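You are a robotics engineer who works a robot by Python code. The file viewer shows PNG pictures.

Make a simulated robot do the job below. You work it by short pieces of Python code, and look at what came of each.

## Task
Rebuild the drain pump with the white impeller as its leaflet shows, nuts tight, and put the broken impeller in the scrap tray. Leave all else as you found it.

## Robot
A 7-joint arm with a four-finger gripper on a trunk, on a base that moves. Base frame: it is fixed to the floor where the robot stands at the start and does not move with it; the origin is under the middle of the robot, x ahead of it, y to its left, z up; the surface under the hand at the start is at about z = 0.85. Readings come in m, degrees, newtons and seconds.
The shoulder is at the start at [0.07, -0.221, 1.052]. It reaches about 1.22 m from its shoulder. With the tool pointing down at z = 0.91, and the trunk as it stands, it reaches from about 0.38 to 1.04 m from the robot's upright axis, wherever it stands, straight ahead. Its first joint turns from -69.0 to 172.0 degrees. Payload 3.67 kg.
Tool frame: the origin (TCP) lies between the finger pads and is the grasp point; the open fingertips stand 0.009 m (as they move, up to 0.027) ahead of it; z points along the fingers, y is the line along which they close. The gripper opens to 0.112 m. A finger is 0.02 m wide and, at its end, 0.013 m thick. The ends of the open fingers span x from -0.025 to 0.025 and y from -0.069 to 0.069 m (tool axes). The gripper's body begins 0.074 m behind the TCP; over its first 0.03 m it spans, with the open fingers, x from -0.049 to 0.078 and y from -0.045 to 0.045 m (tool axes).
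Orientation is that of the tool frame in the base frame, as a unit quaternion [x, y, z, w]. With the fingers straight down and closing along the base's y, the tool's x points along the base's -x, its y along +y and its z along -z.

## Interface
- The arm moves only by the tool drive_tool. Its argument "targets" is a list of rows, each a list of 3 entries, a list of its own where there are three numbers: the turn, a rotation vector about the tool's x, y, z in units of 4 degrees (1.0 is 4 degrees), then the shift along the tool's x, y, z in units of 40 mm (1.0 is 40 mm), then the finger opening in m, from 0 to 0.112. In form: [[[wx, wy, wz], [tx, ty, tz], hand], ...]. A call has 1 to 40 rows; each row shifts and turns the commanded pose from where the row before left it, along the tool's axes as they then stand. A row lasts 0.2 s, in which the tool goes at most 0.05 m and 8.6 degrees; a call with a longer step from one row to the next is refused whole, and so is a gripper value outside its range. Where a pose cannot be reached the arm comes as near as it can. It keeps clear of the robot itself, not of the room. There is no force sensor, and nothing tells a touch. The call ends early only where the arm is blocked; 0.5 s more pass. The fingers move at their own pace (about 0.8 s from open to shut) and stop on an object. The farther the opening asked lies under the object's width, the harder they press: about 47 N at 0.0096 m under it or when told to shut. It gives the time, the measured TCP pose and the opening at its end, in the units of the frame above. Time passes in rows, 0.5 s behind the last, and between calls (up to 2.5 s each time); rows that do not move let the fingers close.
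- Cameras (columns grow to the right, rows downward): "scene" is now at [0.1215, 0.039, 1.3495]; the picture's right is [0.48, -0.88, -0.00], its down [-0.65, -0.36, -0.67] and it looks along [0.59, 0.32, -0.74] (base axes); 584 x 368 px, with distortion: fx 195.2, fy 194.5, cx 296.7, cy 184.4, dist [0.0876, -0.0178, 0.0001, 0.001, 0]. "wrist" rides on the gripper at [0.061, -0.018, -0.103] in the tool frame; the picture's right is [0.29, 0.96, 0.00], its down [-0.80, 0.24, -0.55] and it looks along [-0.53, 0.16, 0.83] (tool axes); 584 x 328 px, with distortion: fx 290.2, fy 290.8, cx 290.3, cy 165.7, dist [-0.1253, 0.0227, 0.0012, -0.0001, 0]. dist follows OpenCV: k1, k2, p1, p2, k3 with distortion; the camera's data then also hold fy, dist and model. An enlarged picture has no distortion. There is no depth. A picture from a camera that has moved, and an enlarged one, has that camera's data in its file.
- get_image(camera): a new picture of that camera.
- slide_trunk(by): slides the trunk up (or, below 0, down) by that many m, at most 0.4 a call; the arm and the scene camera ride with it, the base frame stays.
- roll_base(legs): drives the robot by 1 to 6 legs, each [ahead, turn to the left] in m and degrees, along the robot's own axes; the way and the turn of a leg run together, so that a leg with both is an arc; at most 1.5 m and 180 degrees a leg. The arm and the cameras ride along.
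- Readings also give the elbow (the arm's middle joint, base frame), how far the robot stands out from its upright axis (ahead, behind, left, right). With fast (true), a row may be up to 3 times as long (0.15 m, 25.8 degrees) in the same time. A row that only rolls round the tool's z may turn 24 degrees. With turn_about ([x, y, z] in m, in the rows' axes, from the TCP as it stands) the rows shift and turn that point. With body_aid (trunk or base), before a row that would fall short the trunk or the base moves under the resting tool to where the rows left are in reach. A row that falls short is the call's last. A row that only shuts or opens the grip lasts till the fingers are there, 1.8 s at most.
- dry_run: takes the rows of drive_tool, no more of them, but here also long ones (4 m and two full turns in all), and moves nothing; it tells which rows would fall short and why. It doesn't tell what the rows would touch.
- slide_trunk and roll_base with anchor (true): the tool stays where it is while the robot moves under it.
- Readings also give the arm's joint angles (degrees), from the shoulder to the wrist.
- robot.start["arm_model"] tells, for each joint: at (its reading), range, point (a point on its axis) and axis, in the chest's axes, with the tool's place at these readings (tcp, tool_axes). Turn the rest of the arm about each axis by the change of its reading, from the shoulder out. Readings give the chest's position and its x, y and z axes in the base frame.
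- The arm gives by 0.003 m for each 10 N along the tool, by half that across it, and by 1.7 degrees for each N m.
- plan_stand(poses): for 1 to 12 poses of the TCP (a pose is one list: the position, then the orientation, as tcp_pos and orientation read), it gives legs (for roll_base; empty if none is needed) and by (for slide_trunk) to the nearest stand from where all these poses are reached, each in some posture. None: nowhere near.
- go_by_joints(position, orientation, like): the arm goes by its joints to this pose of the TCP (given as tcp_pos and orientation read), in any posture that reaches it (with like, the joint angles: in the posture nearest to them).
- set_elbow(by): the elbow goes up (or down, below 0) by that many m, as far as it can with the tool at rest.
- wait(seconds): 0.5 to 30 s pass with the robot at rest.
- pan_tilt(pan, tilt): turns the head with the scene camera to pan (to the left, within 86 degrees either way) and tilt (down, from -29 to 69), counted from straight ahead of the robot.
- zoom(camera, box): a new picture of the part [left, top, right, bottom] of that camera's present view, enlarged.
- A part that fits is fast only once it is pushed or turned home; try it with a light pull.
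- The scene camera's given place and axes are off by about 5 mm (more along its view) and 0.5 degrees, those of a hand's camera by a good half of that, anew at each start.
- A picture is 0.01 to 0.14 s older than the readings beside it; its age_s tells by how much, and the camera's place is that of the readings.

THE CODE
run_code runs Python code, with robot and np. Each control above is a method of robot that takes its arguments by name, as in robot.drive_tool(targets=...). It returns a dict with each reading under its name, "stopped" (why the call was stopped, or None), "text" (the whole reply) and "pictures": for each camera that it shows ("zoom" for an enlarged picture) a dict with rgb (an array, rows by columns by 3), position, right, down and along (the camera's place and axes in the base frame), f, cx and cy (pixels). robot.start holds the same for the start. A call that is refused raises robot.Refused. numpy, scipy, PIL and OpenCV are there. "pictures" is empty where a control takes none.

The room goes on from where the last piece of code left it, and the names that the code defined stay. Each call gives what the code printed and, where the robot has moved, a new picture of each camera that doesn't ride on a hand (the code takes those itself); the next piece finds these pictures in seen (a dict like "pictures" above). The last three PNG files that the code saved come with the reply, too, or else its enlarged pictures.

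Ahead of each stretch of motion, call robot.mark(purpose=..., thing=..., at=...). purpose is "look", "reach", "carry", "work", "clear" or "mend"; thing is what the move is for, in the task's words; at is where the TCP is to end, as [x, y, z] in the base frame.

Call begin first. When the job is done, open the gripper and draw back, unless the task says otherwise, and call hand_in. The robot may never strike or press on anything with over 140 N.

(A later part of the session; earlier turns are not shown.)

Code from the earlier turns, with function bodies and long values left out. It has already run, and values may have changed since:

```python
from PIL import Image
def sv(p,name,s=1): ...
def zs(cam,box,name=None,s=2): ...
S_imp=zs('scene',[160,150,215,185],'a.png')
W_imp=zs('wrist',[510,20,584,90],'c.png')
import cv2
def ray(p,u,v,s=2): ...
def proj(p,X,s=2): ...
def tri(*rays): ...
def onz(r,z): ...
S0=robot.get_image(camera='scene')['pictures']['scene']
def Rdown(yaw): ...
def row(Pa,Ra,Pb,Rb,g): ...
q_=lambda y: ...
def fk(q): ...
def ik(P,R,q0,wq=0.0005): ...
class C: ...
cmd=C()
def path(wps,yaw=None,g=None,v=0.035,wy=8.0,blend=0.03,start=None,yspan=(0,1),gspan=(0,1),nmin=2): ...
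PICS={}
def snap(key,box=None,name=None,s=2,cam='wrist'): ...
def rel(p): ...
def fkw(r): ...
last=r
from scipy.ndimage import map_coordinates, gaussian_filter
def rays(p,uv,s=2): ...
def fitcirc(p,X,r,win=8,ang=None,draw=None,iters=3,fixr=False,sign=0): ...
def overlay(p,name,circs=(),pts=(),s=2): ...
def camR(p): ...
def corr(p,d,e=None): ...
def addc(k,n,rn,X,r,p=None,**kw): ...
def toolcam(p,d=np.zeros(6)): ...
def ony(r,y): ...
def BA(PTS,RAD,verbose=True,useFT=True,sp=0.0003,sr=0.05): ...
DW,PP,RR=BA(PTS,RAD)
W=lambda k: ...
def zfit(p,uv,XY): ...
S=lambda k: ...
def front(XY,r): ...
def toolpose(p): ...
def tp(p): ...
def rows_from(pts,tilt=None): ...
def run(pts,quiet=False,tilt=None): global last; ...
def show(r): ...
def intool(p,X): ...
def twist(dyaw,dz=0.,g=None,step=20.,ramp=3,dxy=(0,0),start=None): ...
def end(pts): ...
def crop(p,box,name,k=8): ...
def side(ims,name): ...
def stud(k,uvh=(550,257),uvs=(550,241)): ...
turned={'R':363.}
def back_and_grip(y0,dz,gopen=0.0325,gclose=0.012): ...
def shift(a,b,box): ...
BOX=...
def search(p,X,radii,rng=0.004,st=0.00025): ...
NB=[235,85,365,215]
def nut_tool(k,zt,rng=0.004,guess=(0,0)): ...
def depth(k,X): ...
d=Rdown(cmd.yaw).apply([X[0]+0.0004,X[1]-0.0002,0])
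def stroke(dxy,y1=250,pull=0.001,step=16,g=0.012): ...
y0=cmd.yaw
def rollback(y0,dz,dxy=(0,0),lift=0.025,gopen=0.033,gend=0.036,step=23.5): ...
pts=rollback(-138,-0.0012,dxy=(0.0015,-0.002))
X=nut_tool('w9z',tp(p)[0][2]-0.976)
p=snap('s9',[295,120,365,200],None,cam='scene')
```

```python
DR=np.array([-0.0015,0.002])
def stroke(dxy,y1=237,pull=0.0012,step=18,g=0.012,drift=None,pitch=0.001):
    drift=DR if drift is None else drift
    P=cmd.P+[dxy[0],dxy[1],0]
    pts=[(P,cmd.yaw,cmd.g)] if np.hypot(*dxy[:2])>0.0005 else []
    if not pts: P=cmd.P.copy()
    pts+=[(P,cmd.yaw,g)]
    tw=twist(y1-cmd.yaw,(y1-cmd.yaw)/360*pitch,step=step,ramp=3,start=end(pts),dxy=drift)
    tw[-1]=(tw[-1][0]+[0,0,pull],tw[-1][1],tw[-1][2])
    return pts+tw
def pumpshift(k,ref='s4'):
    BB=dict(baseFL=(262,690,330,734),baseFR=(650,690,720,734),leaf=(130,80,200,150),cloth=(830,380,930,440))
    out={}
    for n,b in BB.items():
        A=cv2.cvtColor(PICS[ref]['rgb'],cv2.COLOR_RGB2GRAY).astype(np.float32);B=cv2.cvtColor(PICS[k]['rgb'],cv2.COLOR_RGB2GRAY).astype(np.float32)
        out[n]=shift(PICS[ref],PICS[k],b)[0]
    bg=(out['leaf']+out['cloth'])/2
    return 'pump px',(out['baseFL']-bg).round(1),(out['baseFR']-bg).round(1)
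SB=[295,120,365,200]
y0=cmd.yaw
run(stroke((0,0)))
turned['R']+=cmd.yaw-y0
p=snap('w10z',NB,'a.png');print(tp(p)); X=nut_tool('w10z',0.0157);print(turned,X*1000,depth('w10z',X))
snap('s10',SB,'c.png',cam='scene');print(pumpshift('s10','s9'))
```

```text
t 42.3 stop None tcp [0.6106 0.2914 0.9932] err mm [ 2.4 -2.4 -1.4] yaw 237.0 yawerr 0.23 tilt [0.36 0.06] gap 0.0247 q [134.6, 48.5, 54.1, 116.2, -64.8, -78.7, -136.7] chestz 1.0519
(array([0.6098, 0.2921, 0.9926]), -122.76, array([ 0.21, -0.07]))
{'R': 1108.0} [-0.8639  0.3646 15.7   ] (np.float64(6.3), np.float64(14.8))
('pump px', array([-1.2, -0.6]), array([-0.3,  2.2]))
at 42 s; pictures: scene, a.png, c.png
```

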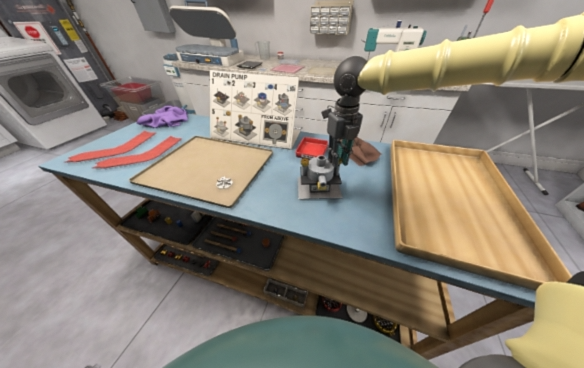

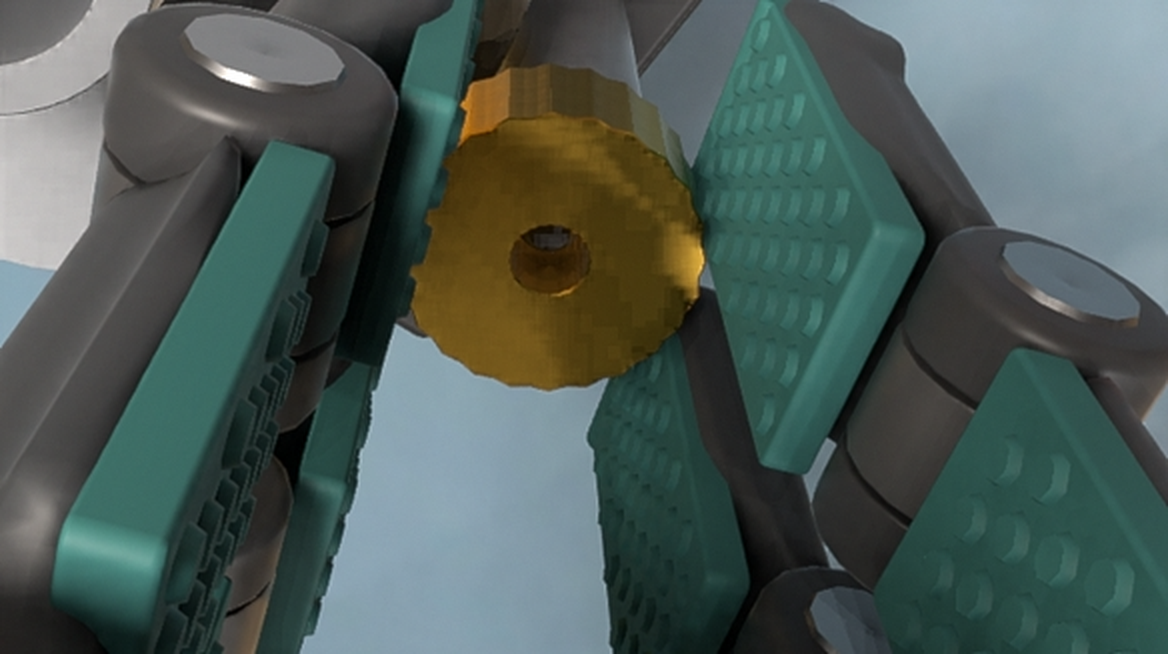

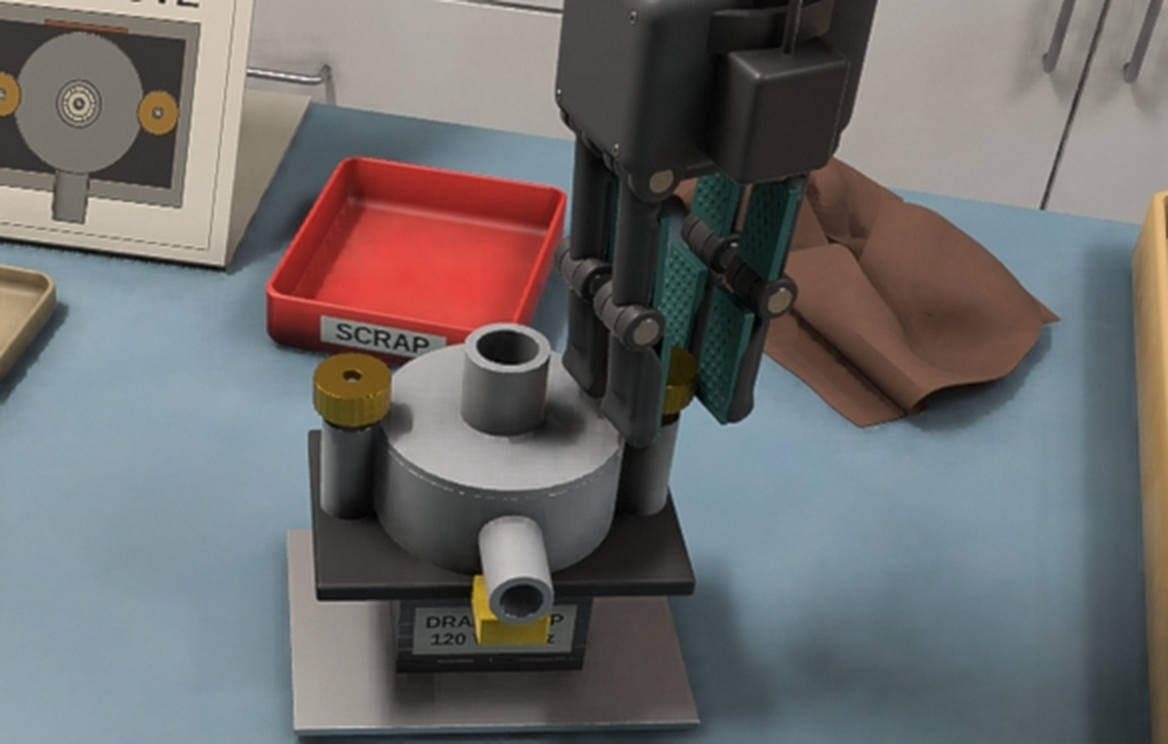

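```python
def enh(im,gam=0.5):
    a=np.asarray(im).astype(float)/255; a=a/a.max(); return Image.fromarray((a**gam*255).astype(np.uint8))
side([enh(crop(PICS[k],(245,98,305,155),None,6),0.7) for k in ('w6z','w8z','w10z')],'a.png')
p=snap('w10y',[275,118,312,150],'b.png')
for k in ('g1','w6z','w8z','w9z','w10z'):
    p=toolcam(PICS[k],DW); X=nut_tool(k,0.0157); print(k,X*1000,fitcirc(p,X,0.01375,win=8,ang=[(-50,50),(130,230)])[:3],tp(PICS[k])[0])
```

```text
g1 [-0.3346  0.2424 15.7   ] (array([-0.0003,  0.0002,  0.0157]), np.float64(0.01375082048846375), 0.56) [0.6071 0.2945 0.9897]
w6z [-0.5589  0.2767 15.7   ] (array([-0.0006,  0.0002,  0.0157]), np.float64(0.013796037749366366), 0.56) [0.608  0.2948 0.9907]
w8z [ 0.0909  0.2429 15.7   ] (array([0.0001, 0.0003, 0.0157]), np.float64(0.013797707646805189), 0.62) [0.611  0.2925 0.9915]
w9z [ 0.1321 -0.3552 15.7   ] (array([ 0.0002, -0.0004,  0.0157]), np.float64(0.013895926189835628), 0.6) [0.6102 0.2911 0.9917]
w10z [-0.8639  0.3646 15.7   ] (array([-0.0008,  0.0004,  0.0157]), np.float64(0.013855951334641922), 0.59) [0.6098 0.2921 0.9926]
at 42 s; pictures: a.png, b.png
```

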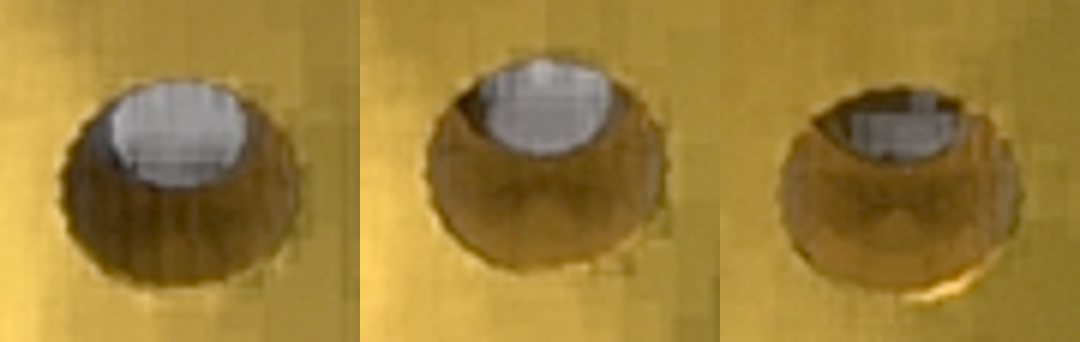

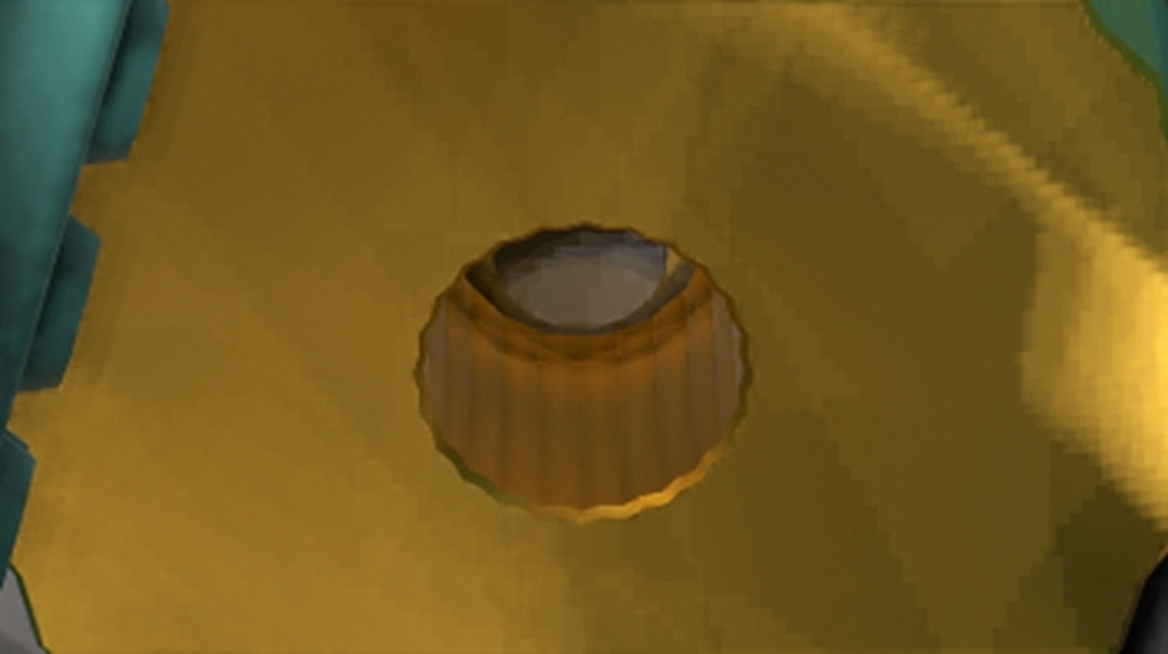

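```python
def pulltest(dz=0.002):
    a=snap('pa',[225,30,385,190]); run([(cmd.P+[0,0,dz],cmd.yaw,cmd.g)]); b=snap('pb',[225,30,385,190])
    side([Image.fromarray(a['rgb']),Image.fromarray(b['rgb'])],'a.png'); print(tp(a)[0],tp(b)[0])
    return a,b
a0=snap('pa0')
a,b=pulltest()
b0=snap('pb0')
Image.fromarray(np.dstack([a0['rgb'].mean(2),b0['rgb'].mean(2),b0['rgb'].mean(2)]).astype(np.uint8)).resize((1168,656),Image.LANCZOS).save('b.png')
print(shift(a0,b0,(230,60,380,180)),shift(a0,b0,(640,20,740,150)),shift(a0,b0,(950,20,1130,200)),shift(a0,b0,(560,240,620,300)))
```

```text
t 42.6 stop None tcp [0.6106 0.2914 0.9932] err mm [ 2.4 -2.4 -3.4] yaw 237.0 yawerr 0.39 tilt [0.36 0.06] gap 0.0247 q [134.6, 48.5, 54.1, 116.2, -64.8, -78.8, -136.7] chestz 1.0518
[0.6098 0.2921 0.9926] [0.6098 0.2921 0.9926]
(array([ 0.2723, -0.4968]), 1.0) (array([ 0.2223, -0.029 ]), 1.0) (array([0.27  , 0.9047]), 1.0) (array([-0.0129,  0.006 ]), 0.99)
at 43 s; pictures: scene, a.png, b.png
```

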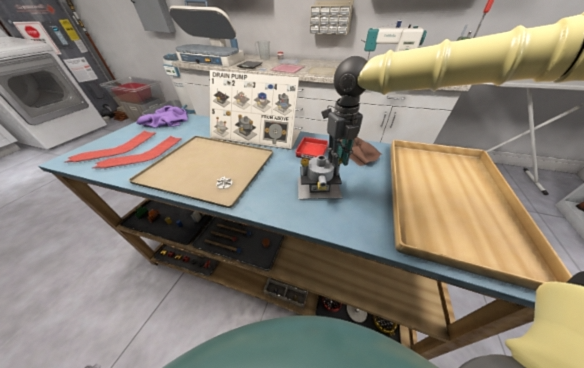

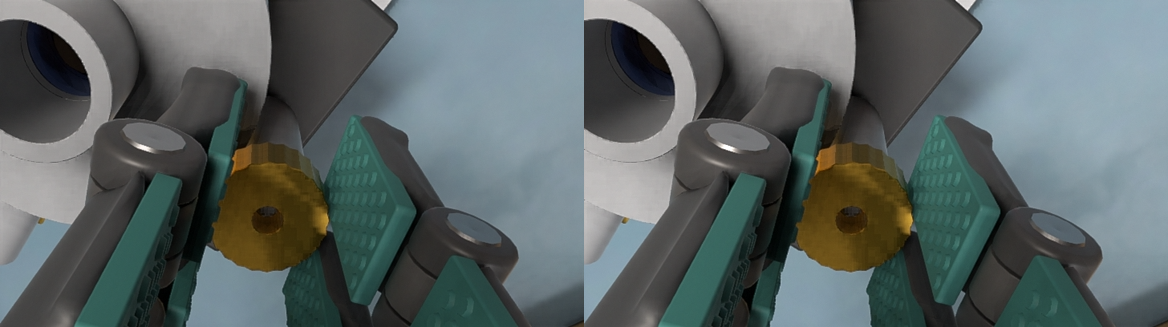

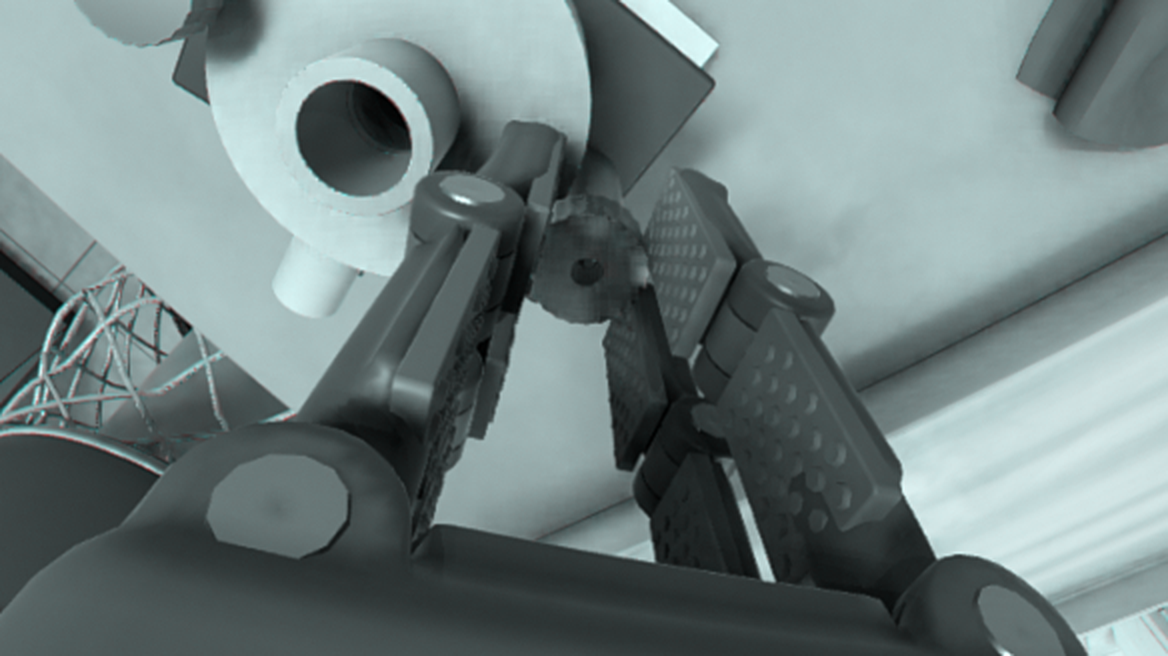

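```python
b1=snap('pb1');print(tp(b1),b1['age_s'])
print(shift(a0,b1,(230,60,380,180)),shift(a0,b1,(640,20,740,150)),shift(a0,b1,(950,20,1130,200)))
print(robot.get_image(camera='wrist')['text'])
```

```text
(array([0.6098, 0.2921, 0.9926]), -122.73, array([ 0.19, -0.09])) 0.03
(array([ 0.2758, -0.4999]), 1.0) (array([ 0.2197, -0.0324]), 1.0) (array([0.262, 0.912]), 1.0)
taken
at 43 s; pictures: none, as the robot has not moved
```

```python
PULL=0.003
cnt=[10]
def unscrew_cycle(name,ztop,prevpull=PULL,y0=-138,y1=237):
    run(rollback(y0,-prevpull,dxy=-DR))
    return grip_turn(name,ztop,y1)
def grip_turn(name,ztop,y1=237,pull=PULL):
    cnt[0]+=1;k='w%dz'%cnt[0]
    p=snap(k,NB); zt=cmd.P[2]-0.0007-ztop; X=nut_tool(k,zt); d=Rdown(cmd.yaw).apply([X[0]+0.0003,X[1]-0.0002,0]); print('  nut in tool',X*1000,'depth',depth(k,X),'corr',d[:2]*1000)
    assert np.hypot(*d[:2])<0.0035
    ya=cmd.yaw; r=run(stroke(d[:2],y1=y1,pull=pull)); turned[name]+=cmd.yaw-ya
    p=snap(k+'e',NB,'a.png'); e=((tp(p)[0][2]+r['tcp_pos'][2])/2-cmd.P[2])*1000; X=nut_tool(k+'e',0.0157)
    print('  turned',turned,'z err mm',round(e,1),'nut',X*1000,depth(k+'e',X))
    return e
e=unscrew_cycle('R',0.974+turned['R']/360*0.001,prevpull=0.0032)
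snap('s11',SB,'c.png',cam='scene');print(pumpshift('s11','s9'))
```

```text
t 47.7 stop None tcp [0.6101 0.2915 0.9918] err mm [ 0.4 -0.3 -1.6] yaw -138.0 yawerr -0.06 tilt [-0.11 -0.04] gap 0.0355 q [159.6, -13.0, -9.1, 116.1, 21.0, -47.1, 163.8] chestz 1.052
  nut in tool [-1.0247  0.0785 15.5917] depth (np.float64(5.65), np.float64(18.2)) corr [-0.6198 -0.3946]
t 53.5 stop None tcp [0.6087 0.2926 0.9939] err mm [ 1.1 -0.8 -3.5] yaw 237.0 yawerr 0.23 tilt [ 0.11 -0.2 ] gap 0.0256 q [134.8, 48.5, 54.0, 116.1, -64.5, -78.8, -136.8] chestz 1.0519
  turned {'R': 1483.0} z err mm -3.2 nut [-1.1823  0.6151 15.7   ] (np.float64(7.95), np.float64(10.2))
('pump px', array([ 0.1, -0.3]), array([0.8, 2.8]))
at 54 s; pictures: scene, a.png, c.png
```

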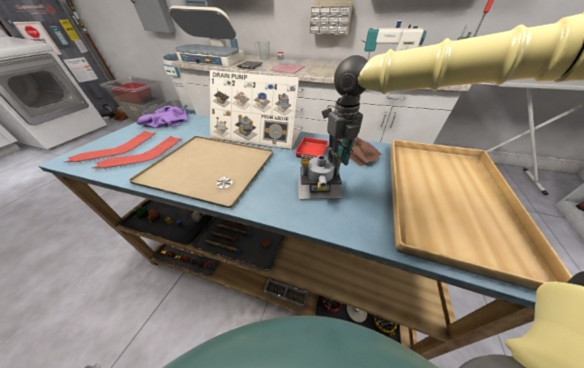

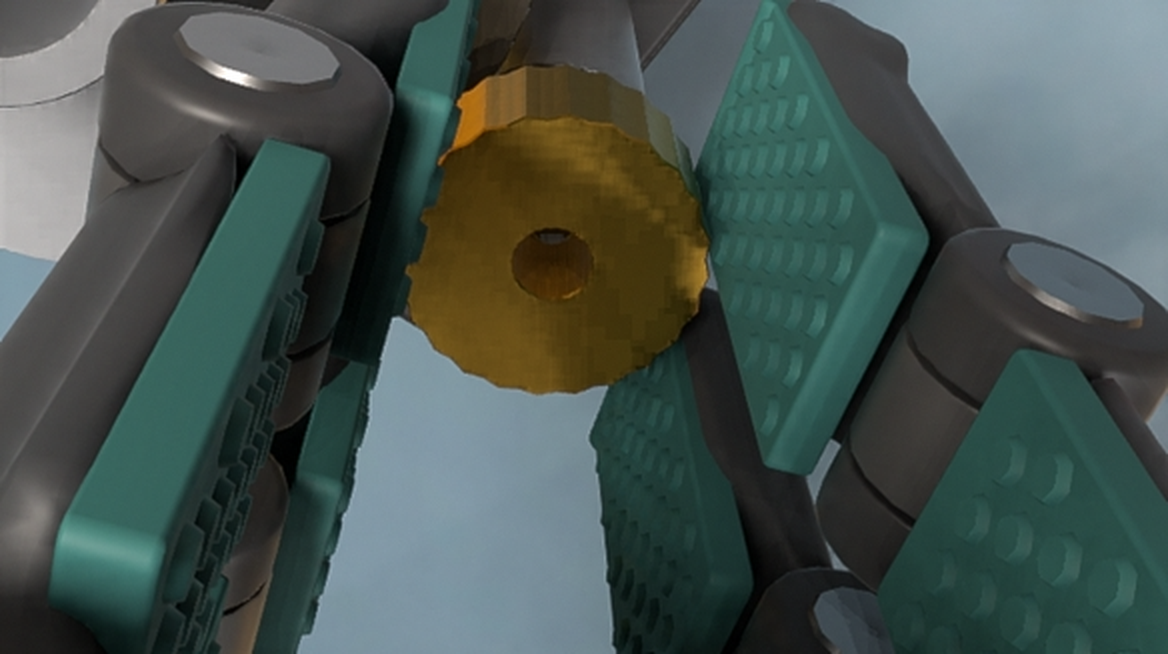

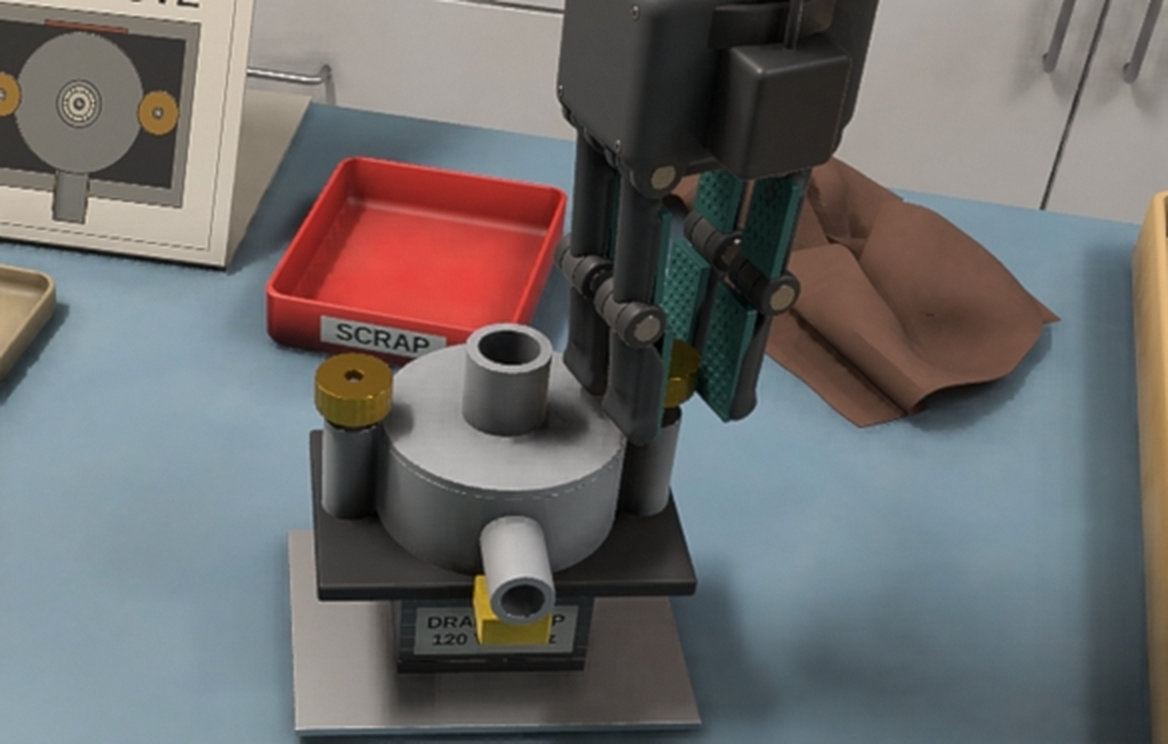

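```python
snap('s11b',[322,152,346,176],'a.png',cam='scene')
side([enh(crop(PICS[k],(300,160,370,230),None,4),0.8) for k in ('s8','s9','s10','s11')],'b.png')
side([enh(crop(PICS[k],(245,98,305,155),None,5),0.7) for k in ('w9z','w10z','w11z','w11ze')],'c.png')
```

```text
at 54 s; pictures: a.png, b.png, c.png
```

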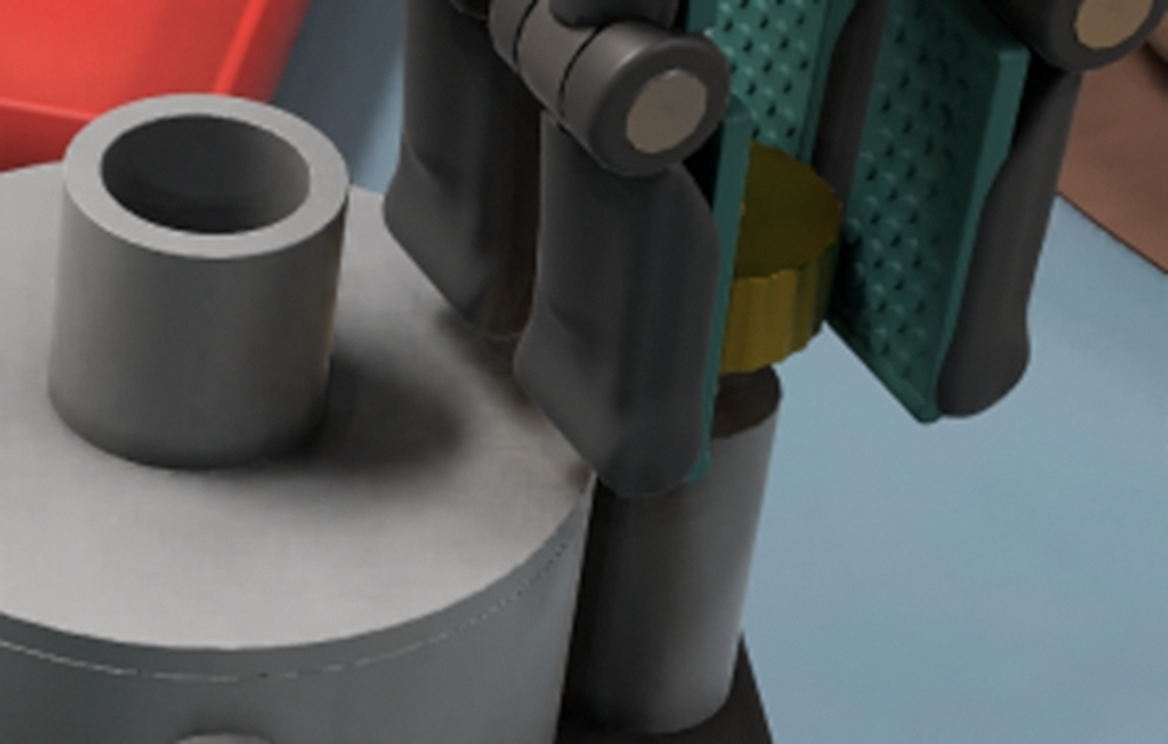

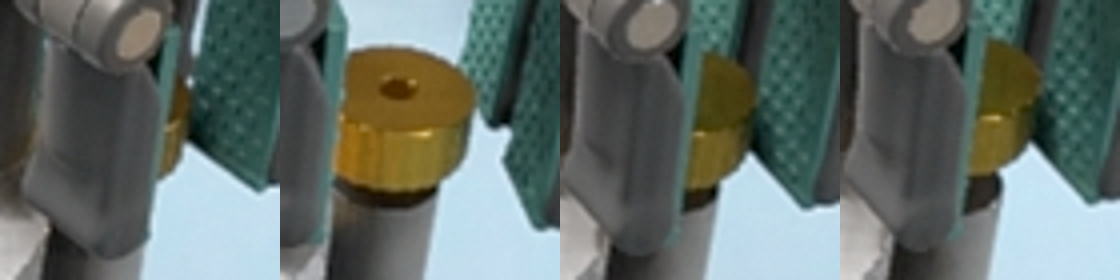

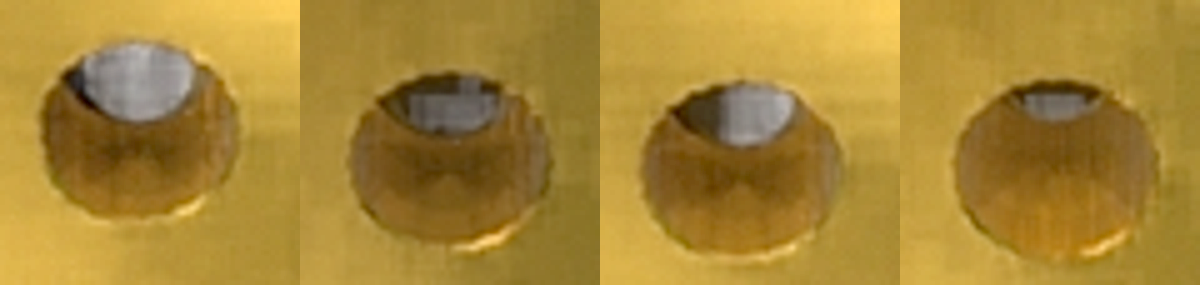

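```python
robot.mark(purpose='carry',thing='right nut (to the bench)',at=[0.52,0.56,0.885])
run([(cmd.P+[0,0,0.002],cmd.yaw+5,cmd.g),(cmd.P+[0,0,0.004],cmd.yaw+10,cmd.g)])
p=snap('w12z',NB,'a.png');print(tp(p));X=nut_tool('w12z',0.0157);print(X*1000)
snap('s12',SB,'c.png',cam='scene');print(pumpshift('s12','s9'))
```

```text
t 54.3 stop None tcp [0.6104 0.2913 0.9985] err mm [ 2.8 -2.1 -2.9] yaw 247.0 yawerr 0.25 tilt [-0.19 -0.13] gap 0.0256 q [134.2, 48.8, 55.1, 115.8, -64.5, -79.7, -146.9] chestz 1.0519
(array([0.61  , 0.292 , 0.9982]), -112.72, array([-0.07, -0.08]))
[-1.0946  0.5195 15.7   ]
('pump px', array([ 0.2, -0.2]), array([0.9, 2.7]))
at 54 s; pictures: scene, a.png, c.png
```

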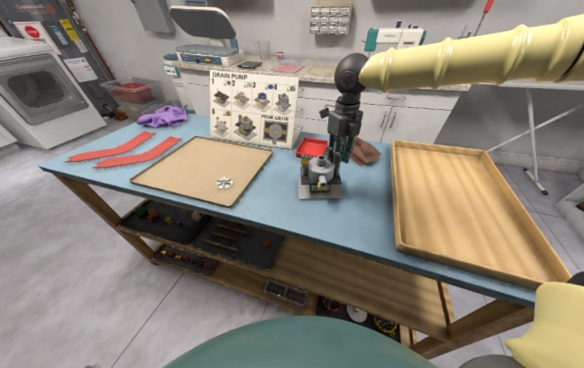

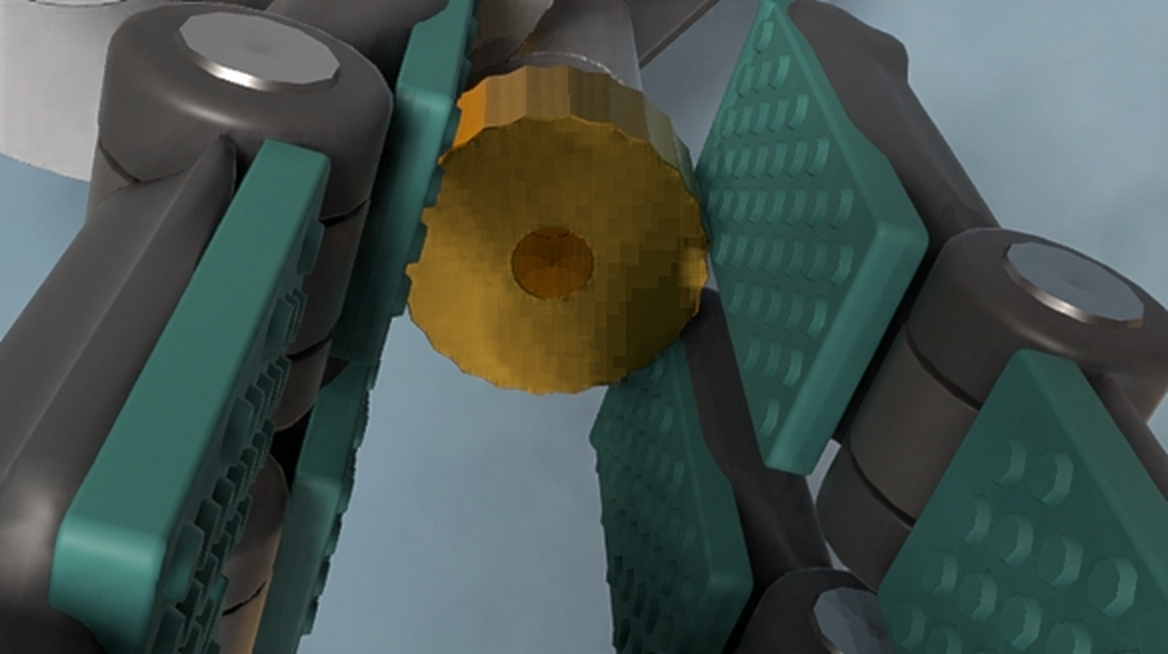

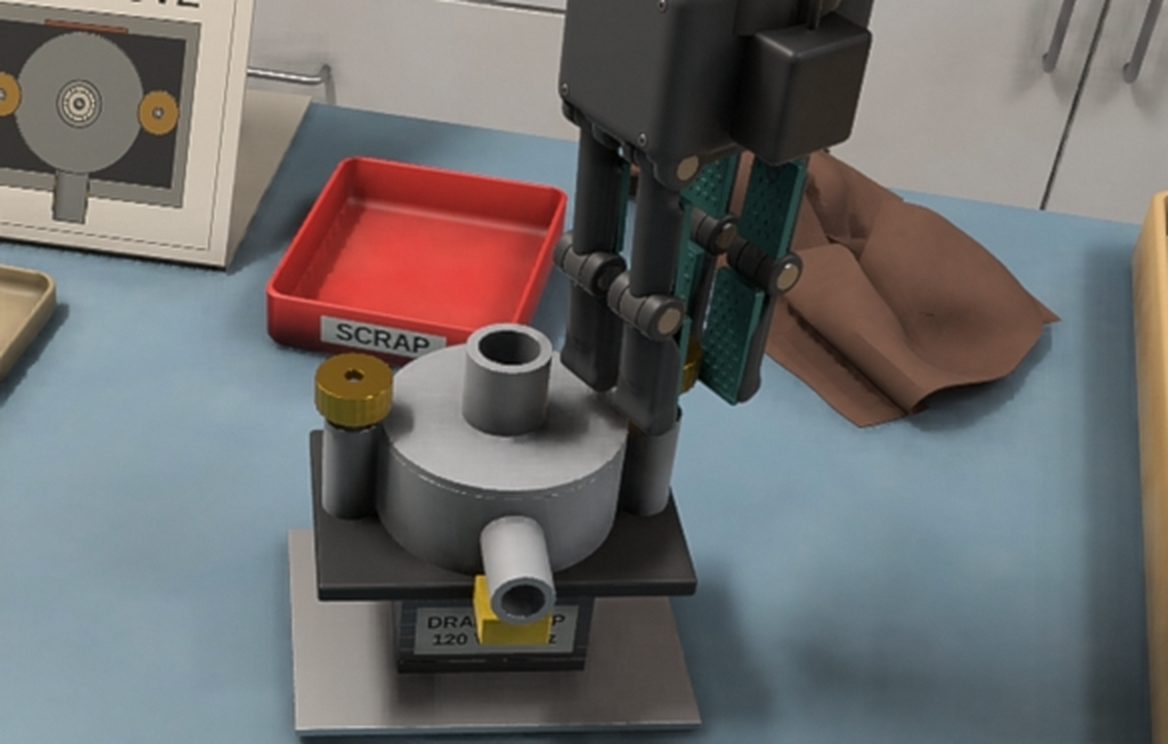

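```python
print('cloth corner',tri(ray(W('w0f'),548,392),ray(W('w3'),893,249),ray(W('w4'),994,190),ray(W('w5'),166,163),ray(W('w7'),1018,104),ray(S('s3'),862,427)))
print('cloth corner',tri(ray(W('w0f'),548,392),ray(W('w3'),893,249),ray(W('w4'),994,190),ray(W('w5'),166,163),ray(W('w7'),1018,104)))
PICS['S0']=S0; PICS['s_imp']=S_imp; PICS['w_imp']=W_imp
print('impeller hub top',tri(ray(S('s_imp'),480,283),ray(W('w_imp'),1012,345)))
for n,uv in dict(tray_FL=(73,174),tray_FR=(195,190),tray_BR=(236,131),tray_BL=(146,120),leaf_R=(255,126),leaf_L=(164,120),wood_FL=(358,214),wood_BL=(355,116),tabF=(300,218),tabFR=(497,245)).items():
    X=onz(ray(S('S0'),*uv,s=1),0.853);print(n,X,'n,u',round(X[:2]@[0.945,0.328],3),round(X[:2]@[0.328,-0.945],3))
for n,a,b in [('sFL',(268,291),(995,44)),('sBL',(349,157),(1108,188))]:
    print(n,tri(ray(S('s3'),*a),ray(W('w1'),*b)))
print('sBR',tri(ray(S('s8'),567,190),ray(W('w1'),972,302)))
print('sFR',onz(ray(W('w1'),852,180),0.882))
print('base front edge top/bottom',zfit(S('s3'),(684,723),PP['baseFR'][:2]),zfit(S('s3'),(683,730),PP['baseFR'][:2]))
```

```text
cloth corner (array([0.7957, 0.2665, 0.8469]), [0.0028, 0.0004, 0.0007, 0.0018, 0.0015, 0.0017])
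cloth corner (array([0.7966, 0.2663, 0.8451]), [0.0027, 0.0004, 0.0002, 0.002, 0.0011])
impeller hub top (array([0.3828, 0.6289, 0.8782]), [0.0006, 0.0006])
tray_FL [0.1928 0.9133 0.853 ] n,u 0.482 -0.8
tray_FR [0.3255 0.5226 0.853 ] n,u 0.479 -0.387
tray_BR [0.6544 0.6329 0.853 ] n,u 0.826 -0.383
tray_BL [0.5228 1.0289 0.853 ] n,u 0.831 -0.801
leaf_R [0.7281 0.5852 0.853 ] n,u 0.88 -0.314
leaf_L [0.5621 0.965  0.853 ] n,u 0.848 -0.728
wood_FL [0.4863 0.0329 0.853 ] n,u 0.47 0.128
wood_BL [1.0282 0.2133 0.853 ] n,u 1.042 0.136
tabF [0.392  0.1754 0.853 ] n,u 0.428 -0.037
tabFR [ 0.5628 -0.2884  0.853 ] n,u 0.437 0.457
sFL (array([0.6745, 0.5106, 0.89  ]), [0.0016, 0.0016])
sBL (array([0.8119, 0.5644, 0.8815]), [0.0018, 0.0018])
sBR (array([0.8521, 0.4566, 0.8793]), [0.0019, 0.0019])
sFR [0.7122 0.4086 0.882 ]
base front edge top/bottom [0.5736 0.2431 0.8549] [0.5737 0.243  0.8512]
at 54 s; pictures: none, as the robot has not moved
```

```python
def run(pts,quiet=False,tilt=None):
    global last
    for i in range(0,len(pts),40):
        ch=pts[i:i+40]; rows=rows_from(ch,tilt if i==0 else None)
        fast=any(abs(r[0][2])*4>8.55 and np.linalg.norm(r[1])*0.04>0.0006 for r in rows[:-1])
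        r=robot.drive_tool(targets=rows,fast=True) if fast else robot.drive_tool(targets=rows); last=r
        cmd.P=np.array(ch[-1][0],float);cmd.yaw=float(ch[-1][1]);cmd.g=ch[-1][2]
        if not quiet: show(r)
        if r['stopped'] or 'short' in r['text']:
            print('!!!',r['text']); raise RuntimeError('stopped')
    return r
def line(dP,n,start=None,g=None):
    Ps,ys,gs=start if start else (cmd.P,cmd.yaw,cmd.g)
    return [(Ps+np.array(dP)*(i+1)/n,ys,gs if g is None else g) for i in range(n)]
NUTR=np.array([0.640,0.175]); NUTL=np.array([0.570,0.150])
robot.mark(purpose='carry',thing='right nut (to the bench)',at=[0.640,0.175,0.877])
pts=line([0,0,0.008],1)
pts+=path([cmd.P+[0,0,0.04],[NUTR[0],NUTR[1],1.01],[NUTR[0],NUTR[1],0.888]],yaw=70,v=0.028,wy=17,blend=[0.025,0.07],start=end(pts),yspan=(0.03,0.88))
pts+=line([0,0,-0.0115],3,start=end(pts))
print(len(pts),robot.dry_run(targets=rows_from(pts))['text'])
run(pts)
p=snap('w13z',NB,'a.png');print(tp(p));X=nut_tool('w13z',0.0157);print(X*1000)
snap('s13',[335,150,395,215],'c.png',cam='scene');
```

```text
19 every row is in reach
t 58.3 stop None tcp [0.6416 0.1735 0.8784] err mm [ 1.6 -1.5  1.9] yaw 70.0 yawerr -0.11 tilt [ 0.13 -0.19] gap 0.0256 q [149.4, 50.9, 22.1, 125.8, -69.1, -60.4, 22.8] chestz 1.0524
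(array([0.6401, 0.1739, 0.8801]), 69.97, array([ 0.12, -0.04]))
[-1.1078  0.621  15.7   ]
at 58 s; pictures: scene, a.png, c.png
```

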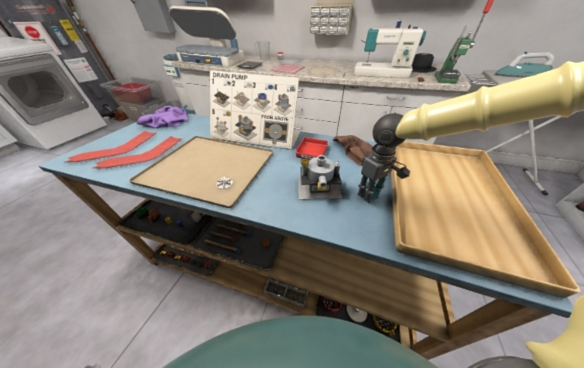

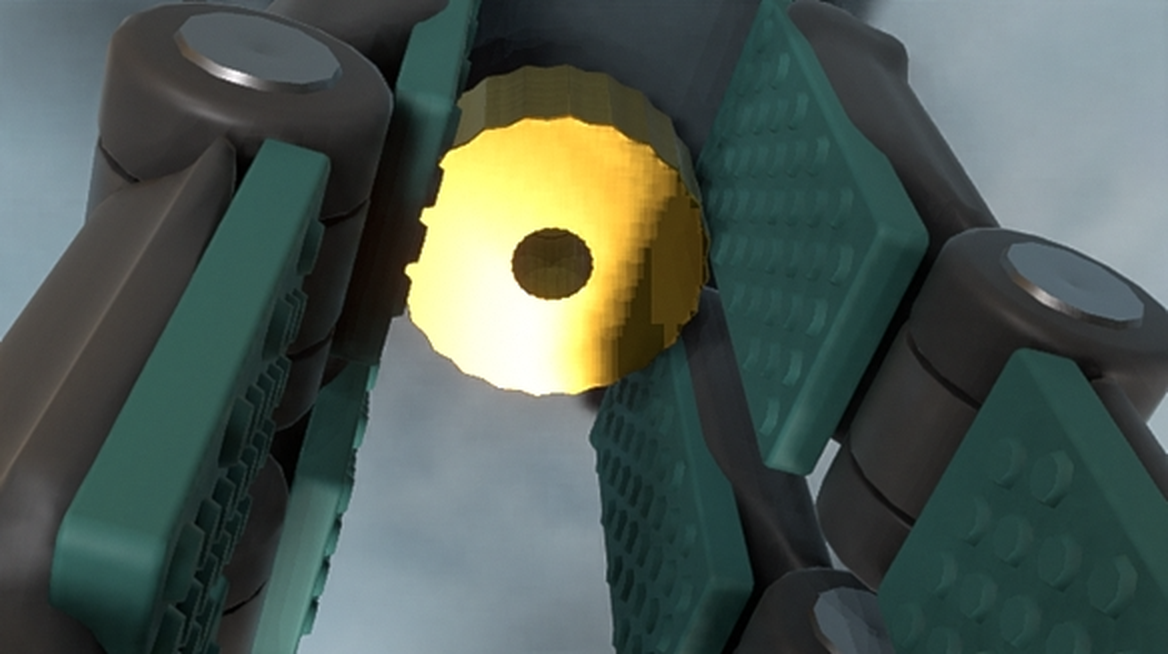

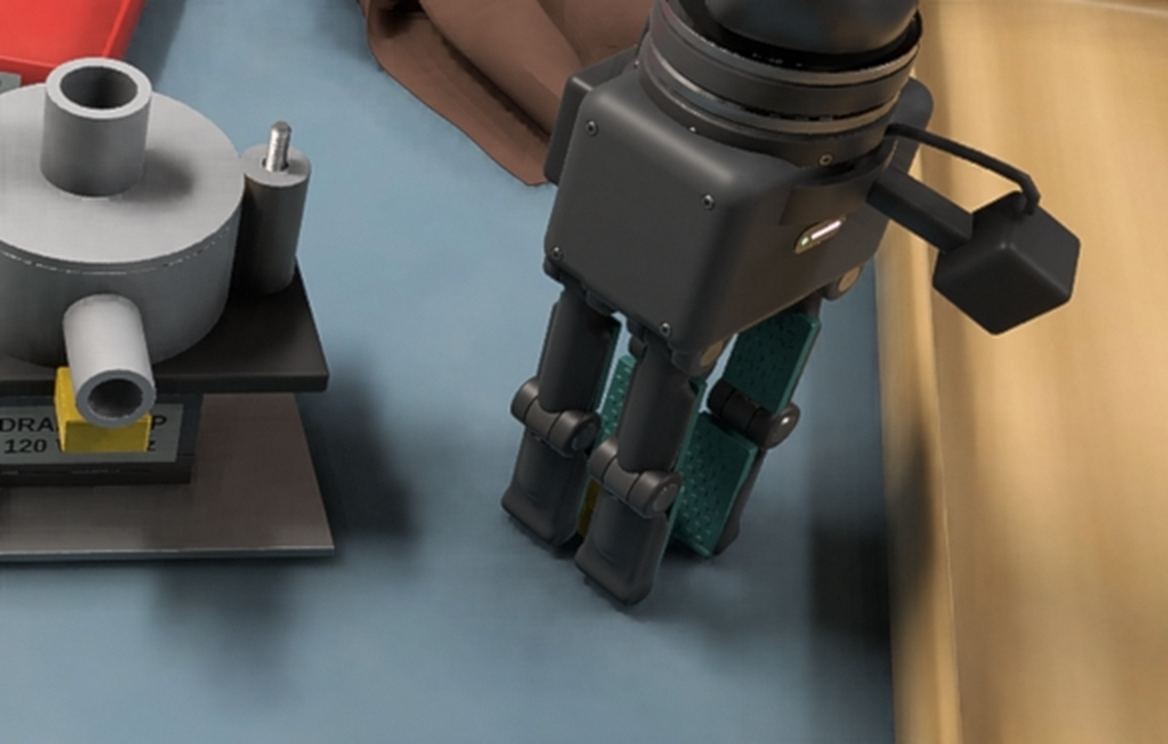

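```python
TZ=0.852
snap('s13p',SB,None,cam='scene')
p=S('s13p'); X=search(p,onz(ray(p,354,376),0.974),[0.01375],0.004); res=fitcirc(p,X,0.01375,win=6,fixr=True); print(res)
p=S('s3'); X=search(p,onz(ray(p,339,374),0.974),[0.01375],0.004); print(fitcirc(p,X,0.01375,win=6,fixr=True))
p=S('s3'); X=search(p,onz(ray(p,645,372),0.974),[0.01375],0.004); print(fitcirc(p,X,0.01375,win=6,fixr=True))
NL=res[0]
NUTR_pos=toolpose(PICS['w13z'])[0][:2]; print(NUTR_pos)
pts=[(cmd.P+[0,0,0.002],cmd.yaw,0.036),(cmd.P+[0,0,0.003],cmd.yaw,0.036)]
pts+=path([[NUTR[0],NUTR[1],1.035],[NL[0],NL[1],1.045],[NL[0],NL[1],0.9915]],yaw=-136,g=0.037,v=0.03,wy=17,blend=[0.09,0.03],start=end(pts),yspan=(0.1,0.88))
print(len(pts),robot.dry_run(targets=rows_from(pts))['text'])
for P,y,g in pts: print(P,round(y))
```

```text
(array([0.5438, 0.3764, 0.974 ]), 0.01375, 0.43, 120, array([354.2151, 376.4049]))
(array([0.5419, 0.3821, 0.974 ]), 0.01375, 0.37, 120, array([339.2901, 373.0132]))
(array([0.6066, 0.2952, 0.974 ]), 0.01375, 0.34, 120, array([644.8468, 372.3858]))
[0.6401 0.1739]
21 would fall short: row 19, 20, 21 (row 19: the arm would meet the robot's body; short by 0.023 m and 1.0 degrees; another posture of the arm reaches the last pose; with body_aid the robot looks for a place from which the rows are in reach)
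[0.64   0.175  0.8785] 70
[0.64   0.175  0.8795] 70
[0.64   0.175  0.8847] 70
[0.64   0.175  0.8978] 70
[0.64   0.175  0.9188] 70
[0.64   0.175  0.9426] 53
[0.6393 0.1765 0.9663] 37
[0.6368 0.1817 0.9894] 21
[0.6317 0.1925 1.0099] 5
[0.6239 0.2087 1.0252] -11
[0.6145 0.2285 1.0344] -28
[0.6044 0.2496 1.0384] -44
[0.5941 0.2711 1.0398] -60
[0.5839 0.2926 1.0408] -76
[0.5736 0.314  1.0419] -92
[0.5634 0.3355 1.043 ] -109
[0.5531 0.357  1.0433] -125
[0.5451 0.3738 1.0304] -136
[0.5438 0.3764 1.0098] -136
[0.5438 0.3764 0.9967] -136
[0.5438 0.3764 0.9915] -136
at 58 s; pictures: scene, 102_zoom.png
```

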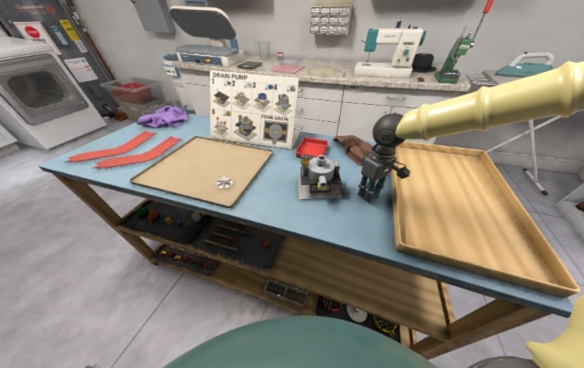

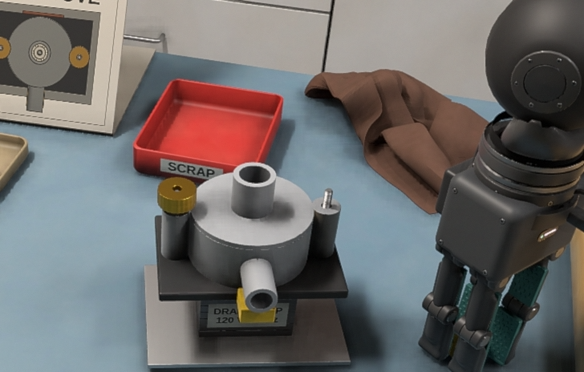

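```python
def to_nutL(y0,g=0.034):
    pts=[(cmd.P+[0,0,0.002],cmd.yaw,0.036),(cmd.P+[0,0,0.003],cmd.yaw,0.036)]
    pts+=path([[NUTR[0],NUTR[1],1.035],[NL[0],NL[1],1.045],[NL[0],NL[1],0.9915]],yaw=y0,g=g,v=0.03,wy=17,blend=[0.09,0.03],start=end(pts),yspan=(0.1,0.88))
    return pts
for y0 in (-130,-125,-120,-110,-100,-90):
    pts=to_nutL(y0); print(y0,robot.dry_run(targets=rows_from(pts))['text'][:150])
for y1 in (240,260,270,280,290):
    pts=to_nutL(-100); pts+=twist(y1+100,0,step=23.9,ramp=1,start=end(pts)); print(y1,len(pts),robot.dry_run(targets=rows_from(pts))['text'][:150])
```

```text
-130 every row is in reach
-125 every row is in reach
-120 every row is in reach
-110 every row is in reach
-100 every row is in reach
-90 every row is in reach
240 34 every row is in reach
260 34 every row is in reach
270 35 every row is in reach
280 35 every row is in reach
290 36 every row is in reach
at 58 s; pictures: scene
```

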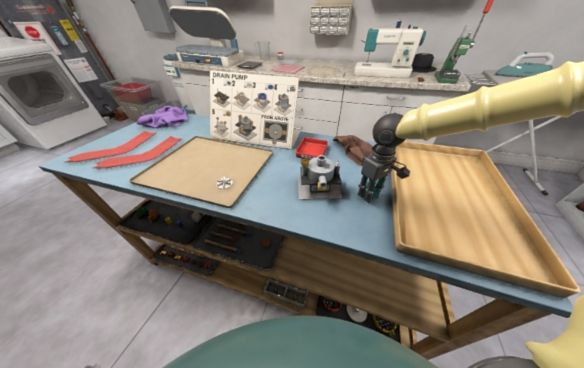

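```python
robot.mark(purpose='reach',thing='left nut',at=[float(NL[0]),float(NL[1]),0.991])
run(to_nutL(-122,0.036))
p=snap('w14z',NB,'a.png');print(tp(p)); X=nut_tool('w14z',tp(p)[0][2]-0.974);print(X*1000,depth('w14z',X), Rdown(cmd.yaw).apply([X[0],X[1],0])); snap('w14',None,'b.png')
snap('s14',SB,'c.png',cam='scene');
```

```text
t 62.9 stop None tcp [0.5429 0.3775 0.9882] err mm [-0.9  1.1 -3.3] yaw -122.0 yawerr -0.1 tilt [0.1  0.06] gap 0.0361 q [159.8, -11.5, 4.4, 113.2, 12.6, -46.0, 166.0] chestz 1.0521
(array([0.5432, 0.3763, 0.9895]), -122.01, array([0.22, 0.03]))
[-1.2943  0.3204 15.5083] (np.float64(2.85), np.float64(73.1)) [-0.0004 -0.0013  0.    ]
at 63 s; pictures: scene, a.png, b.png, c.png
```

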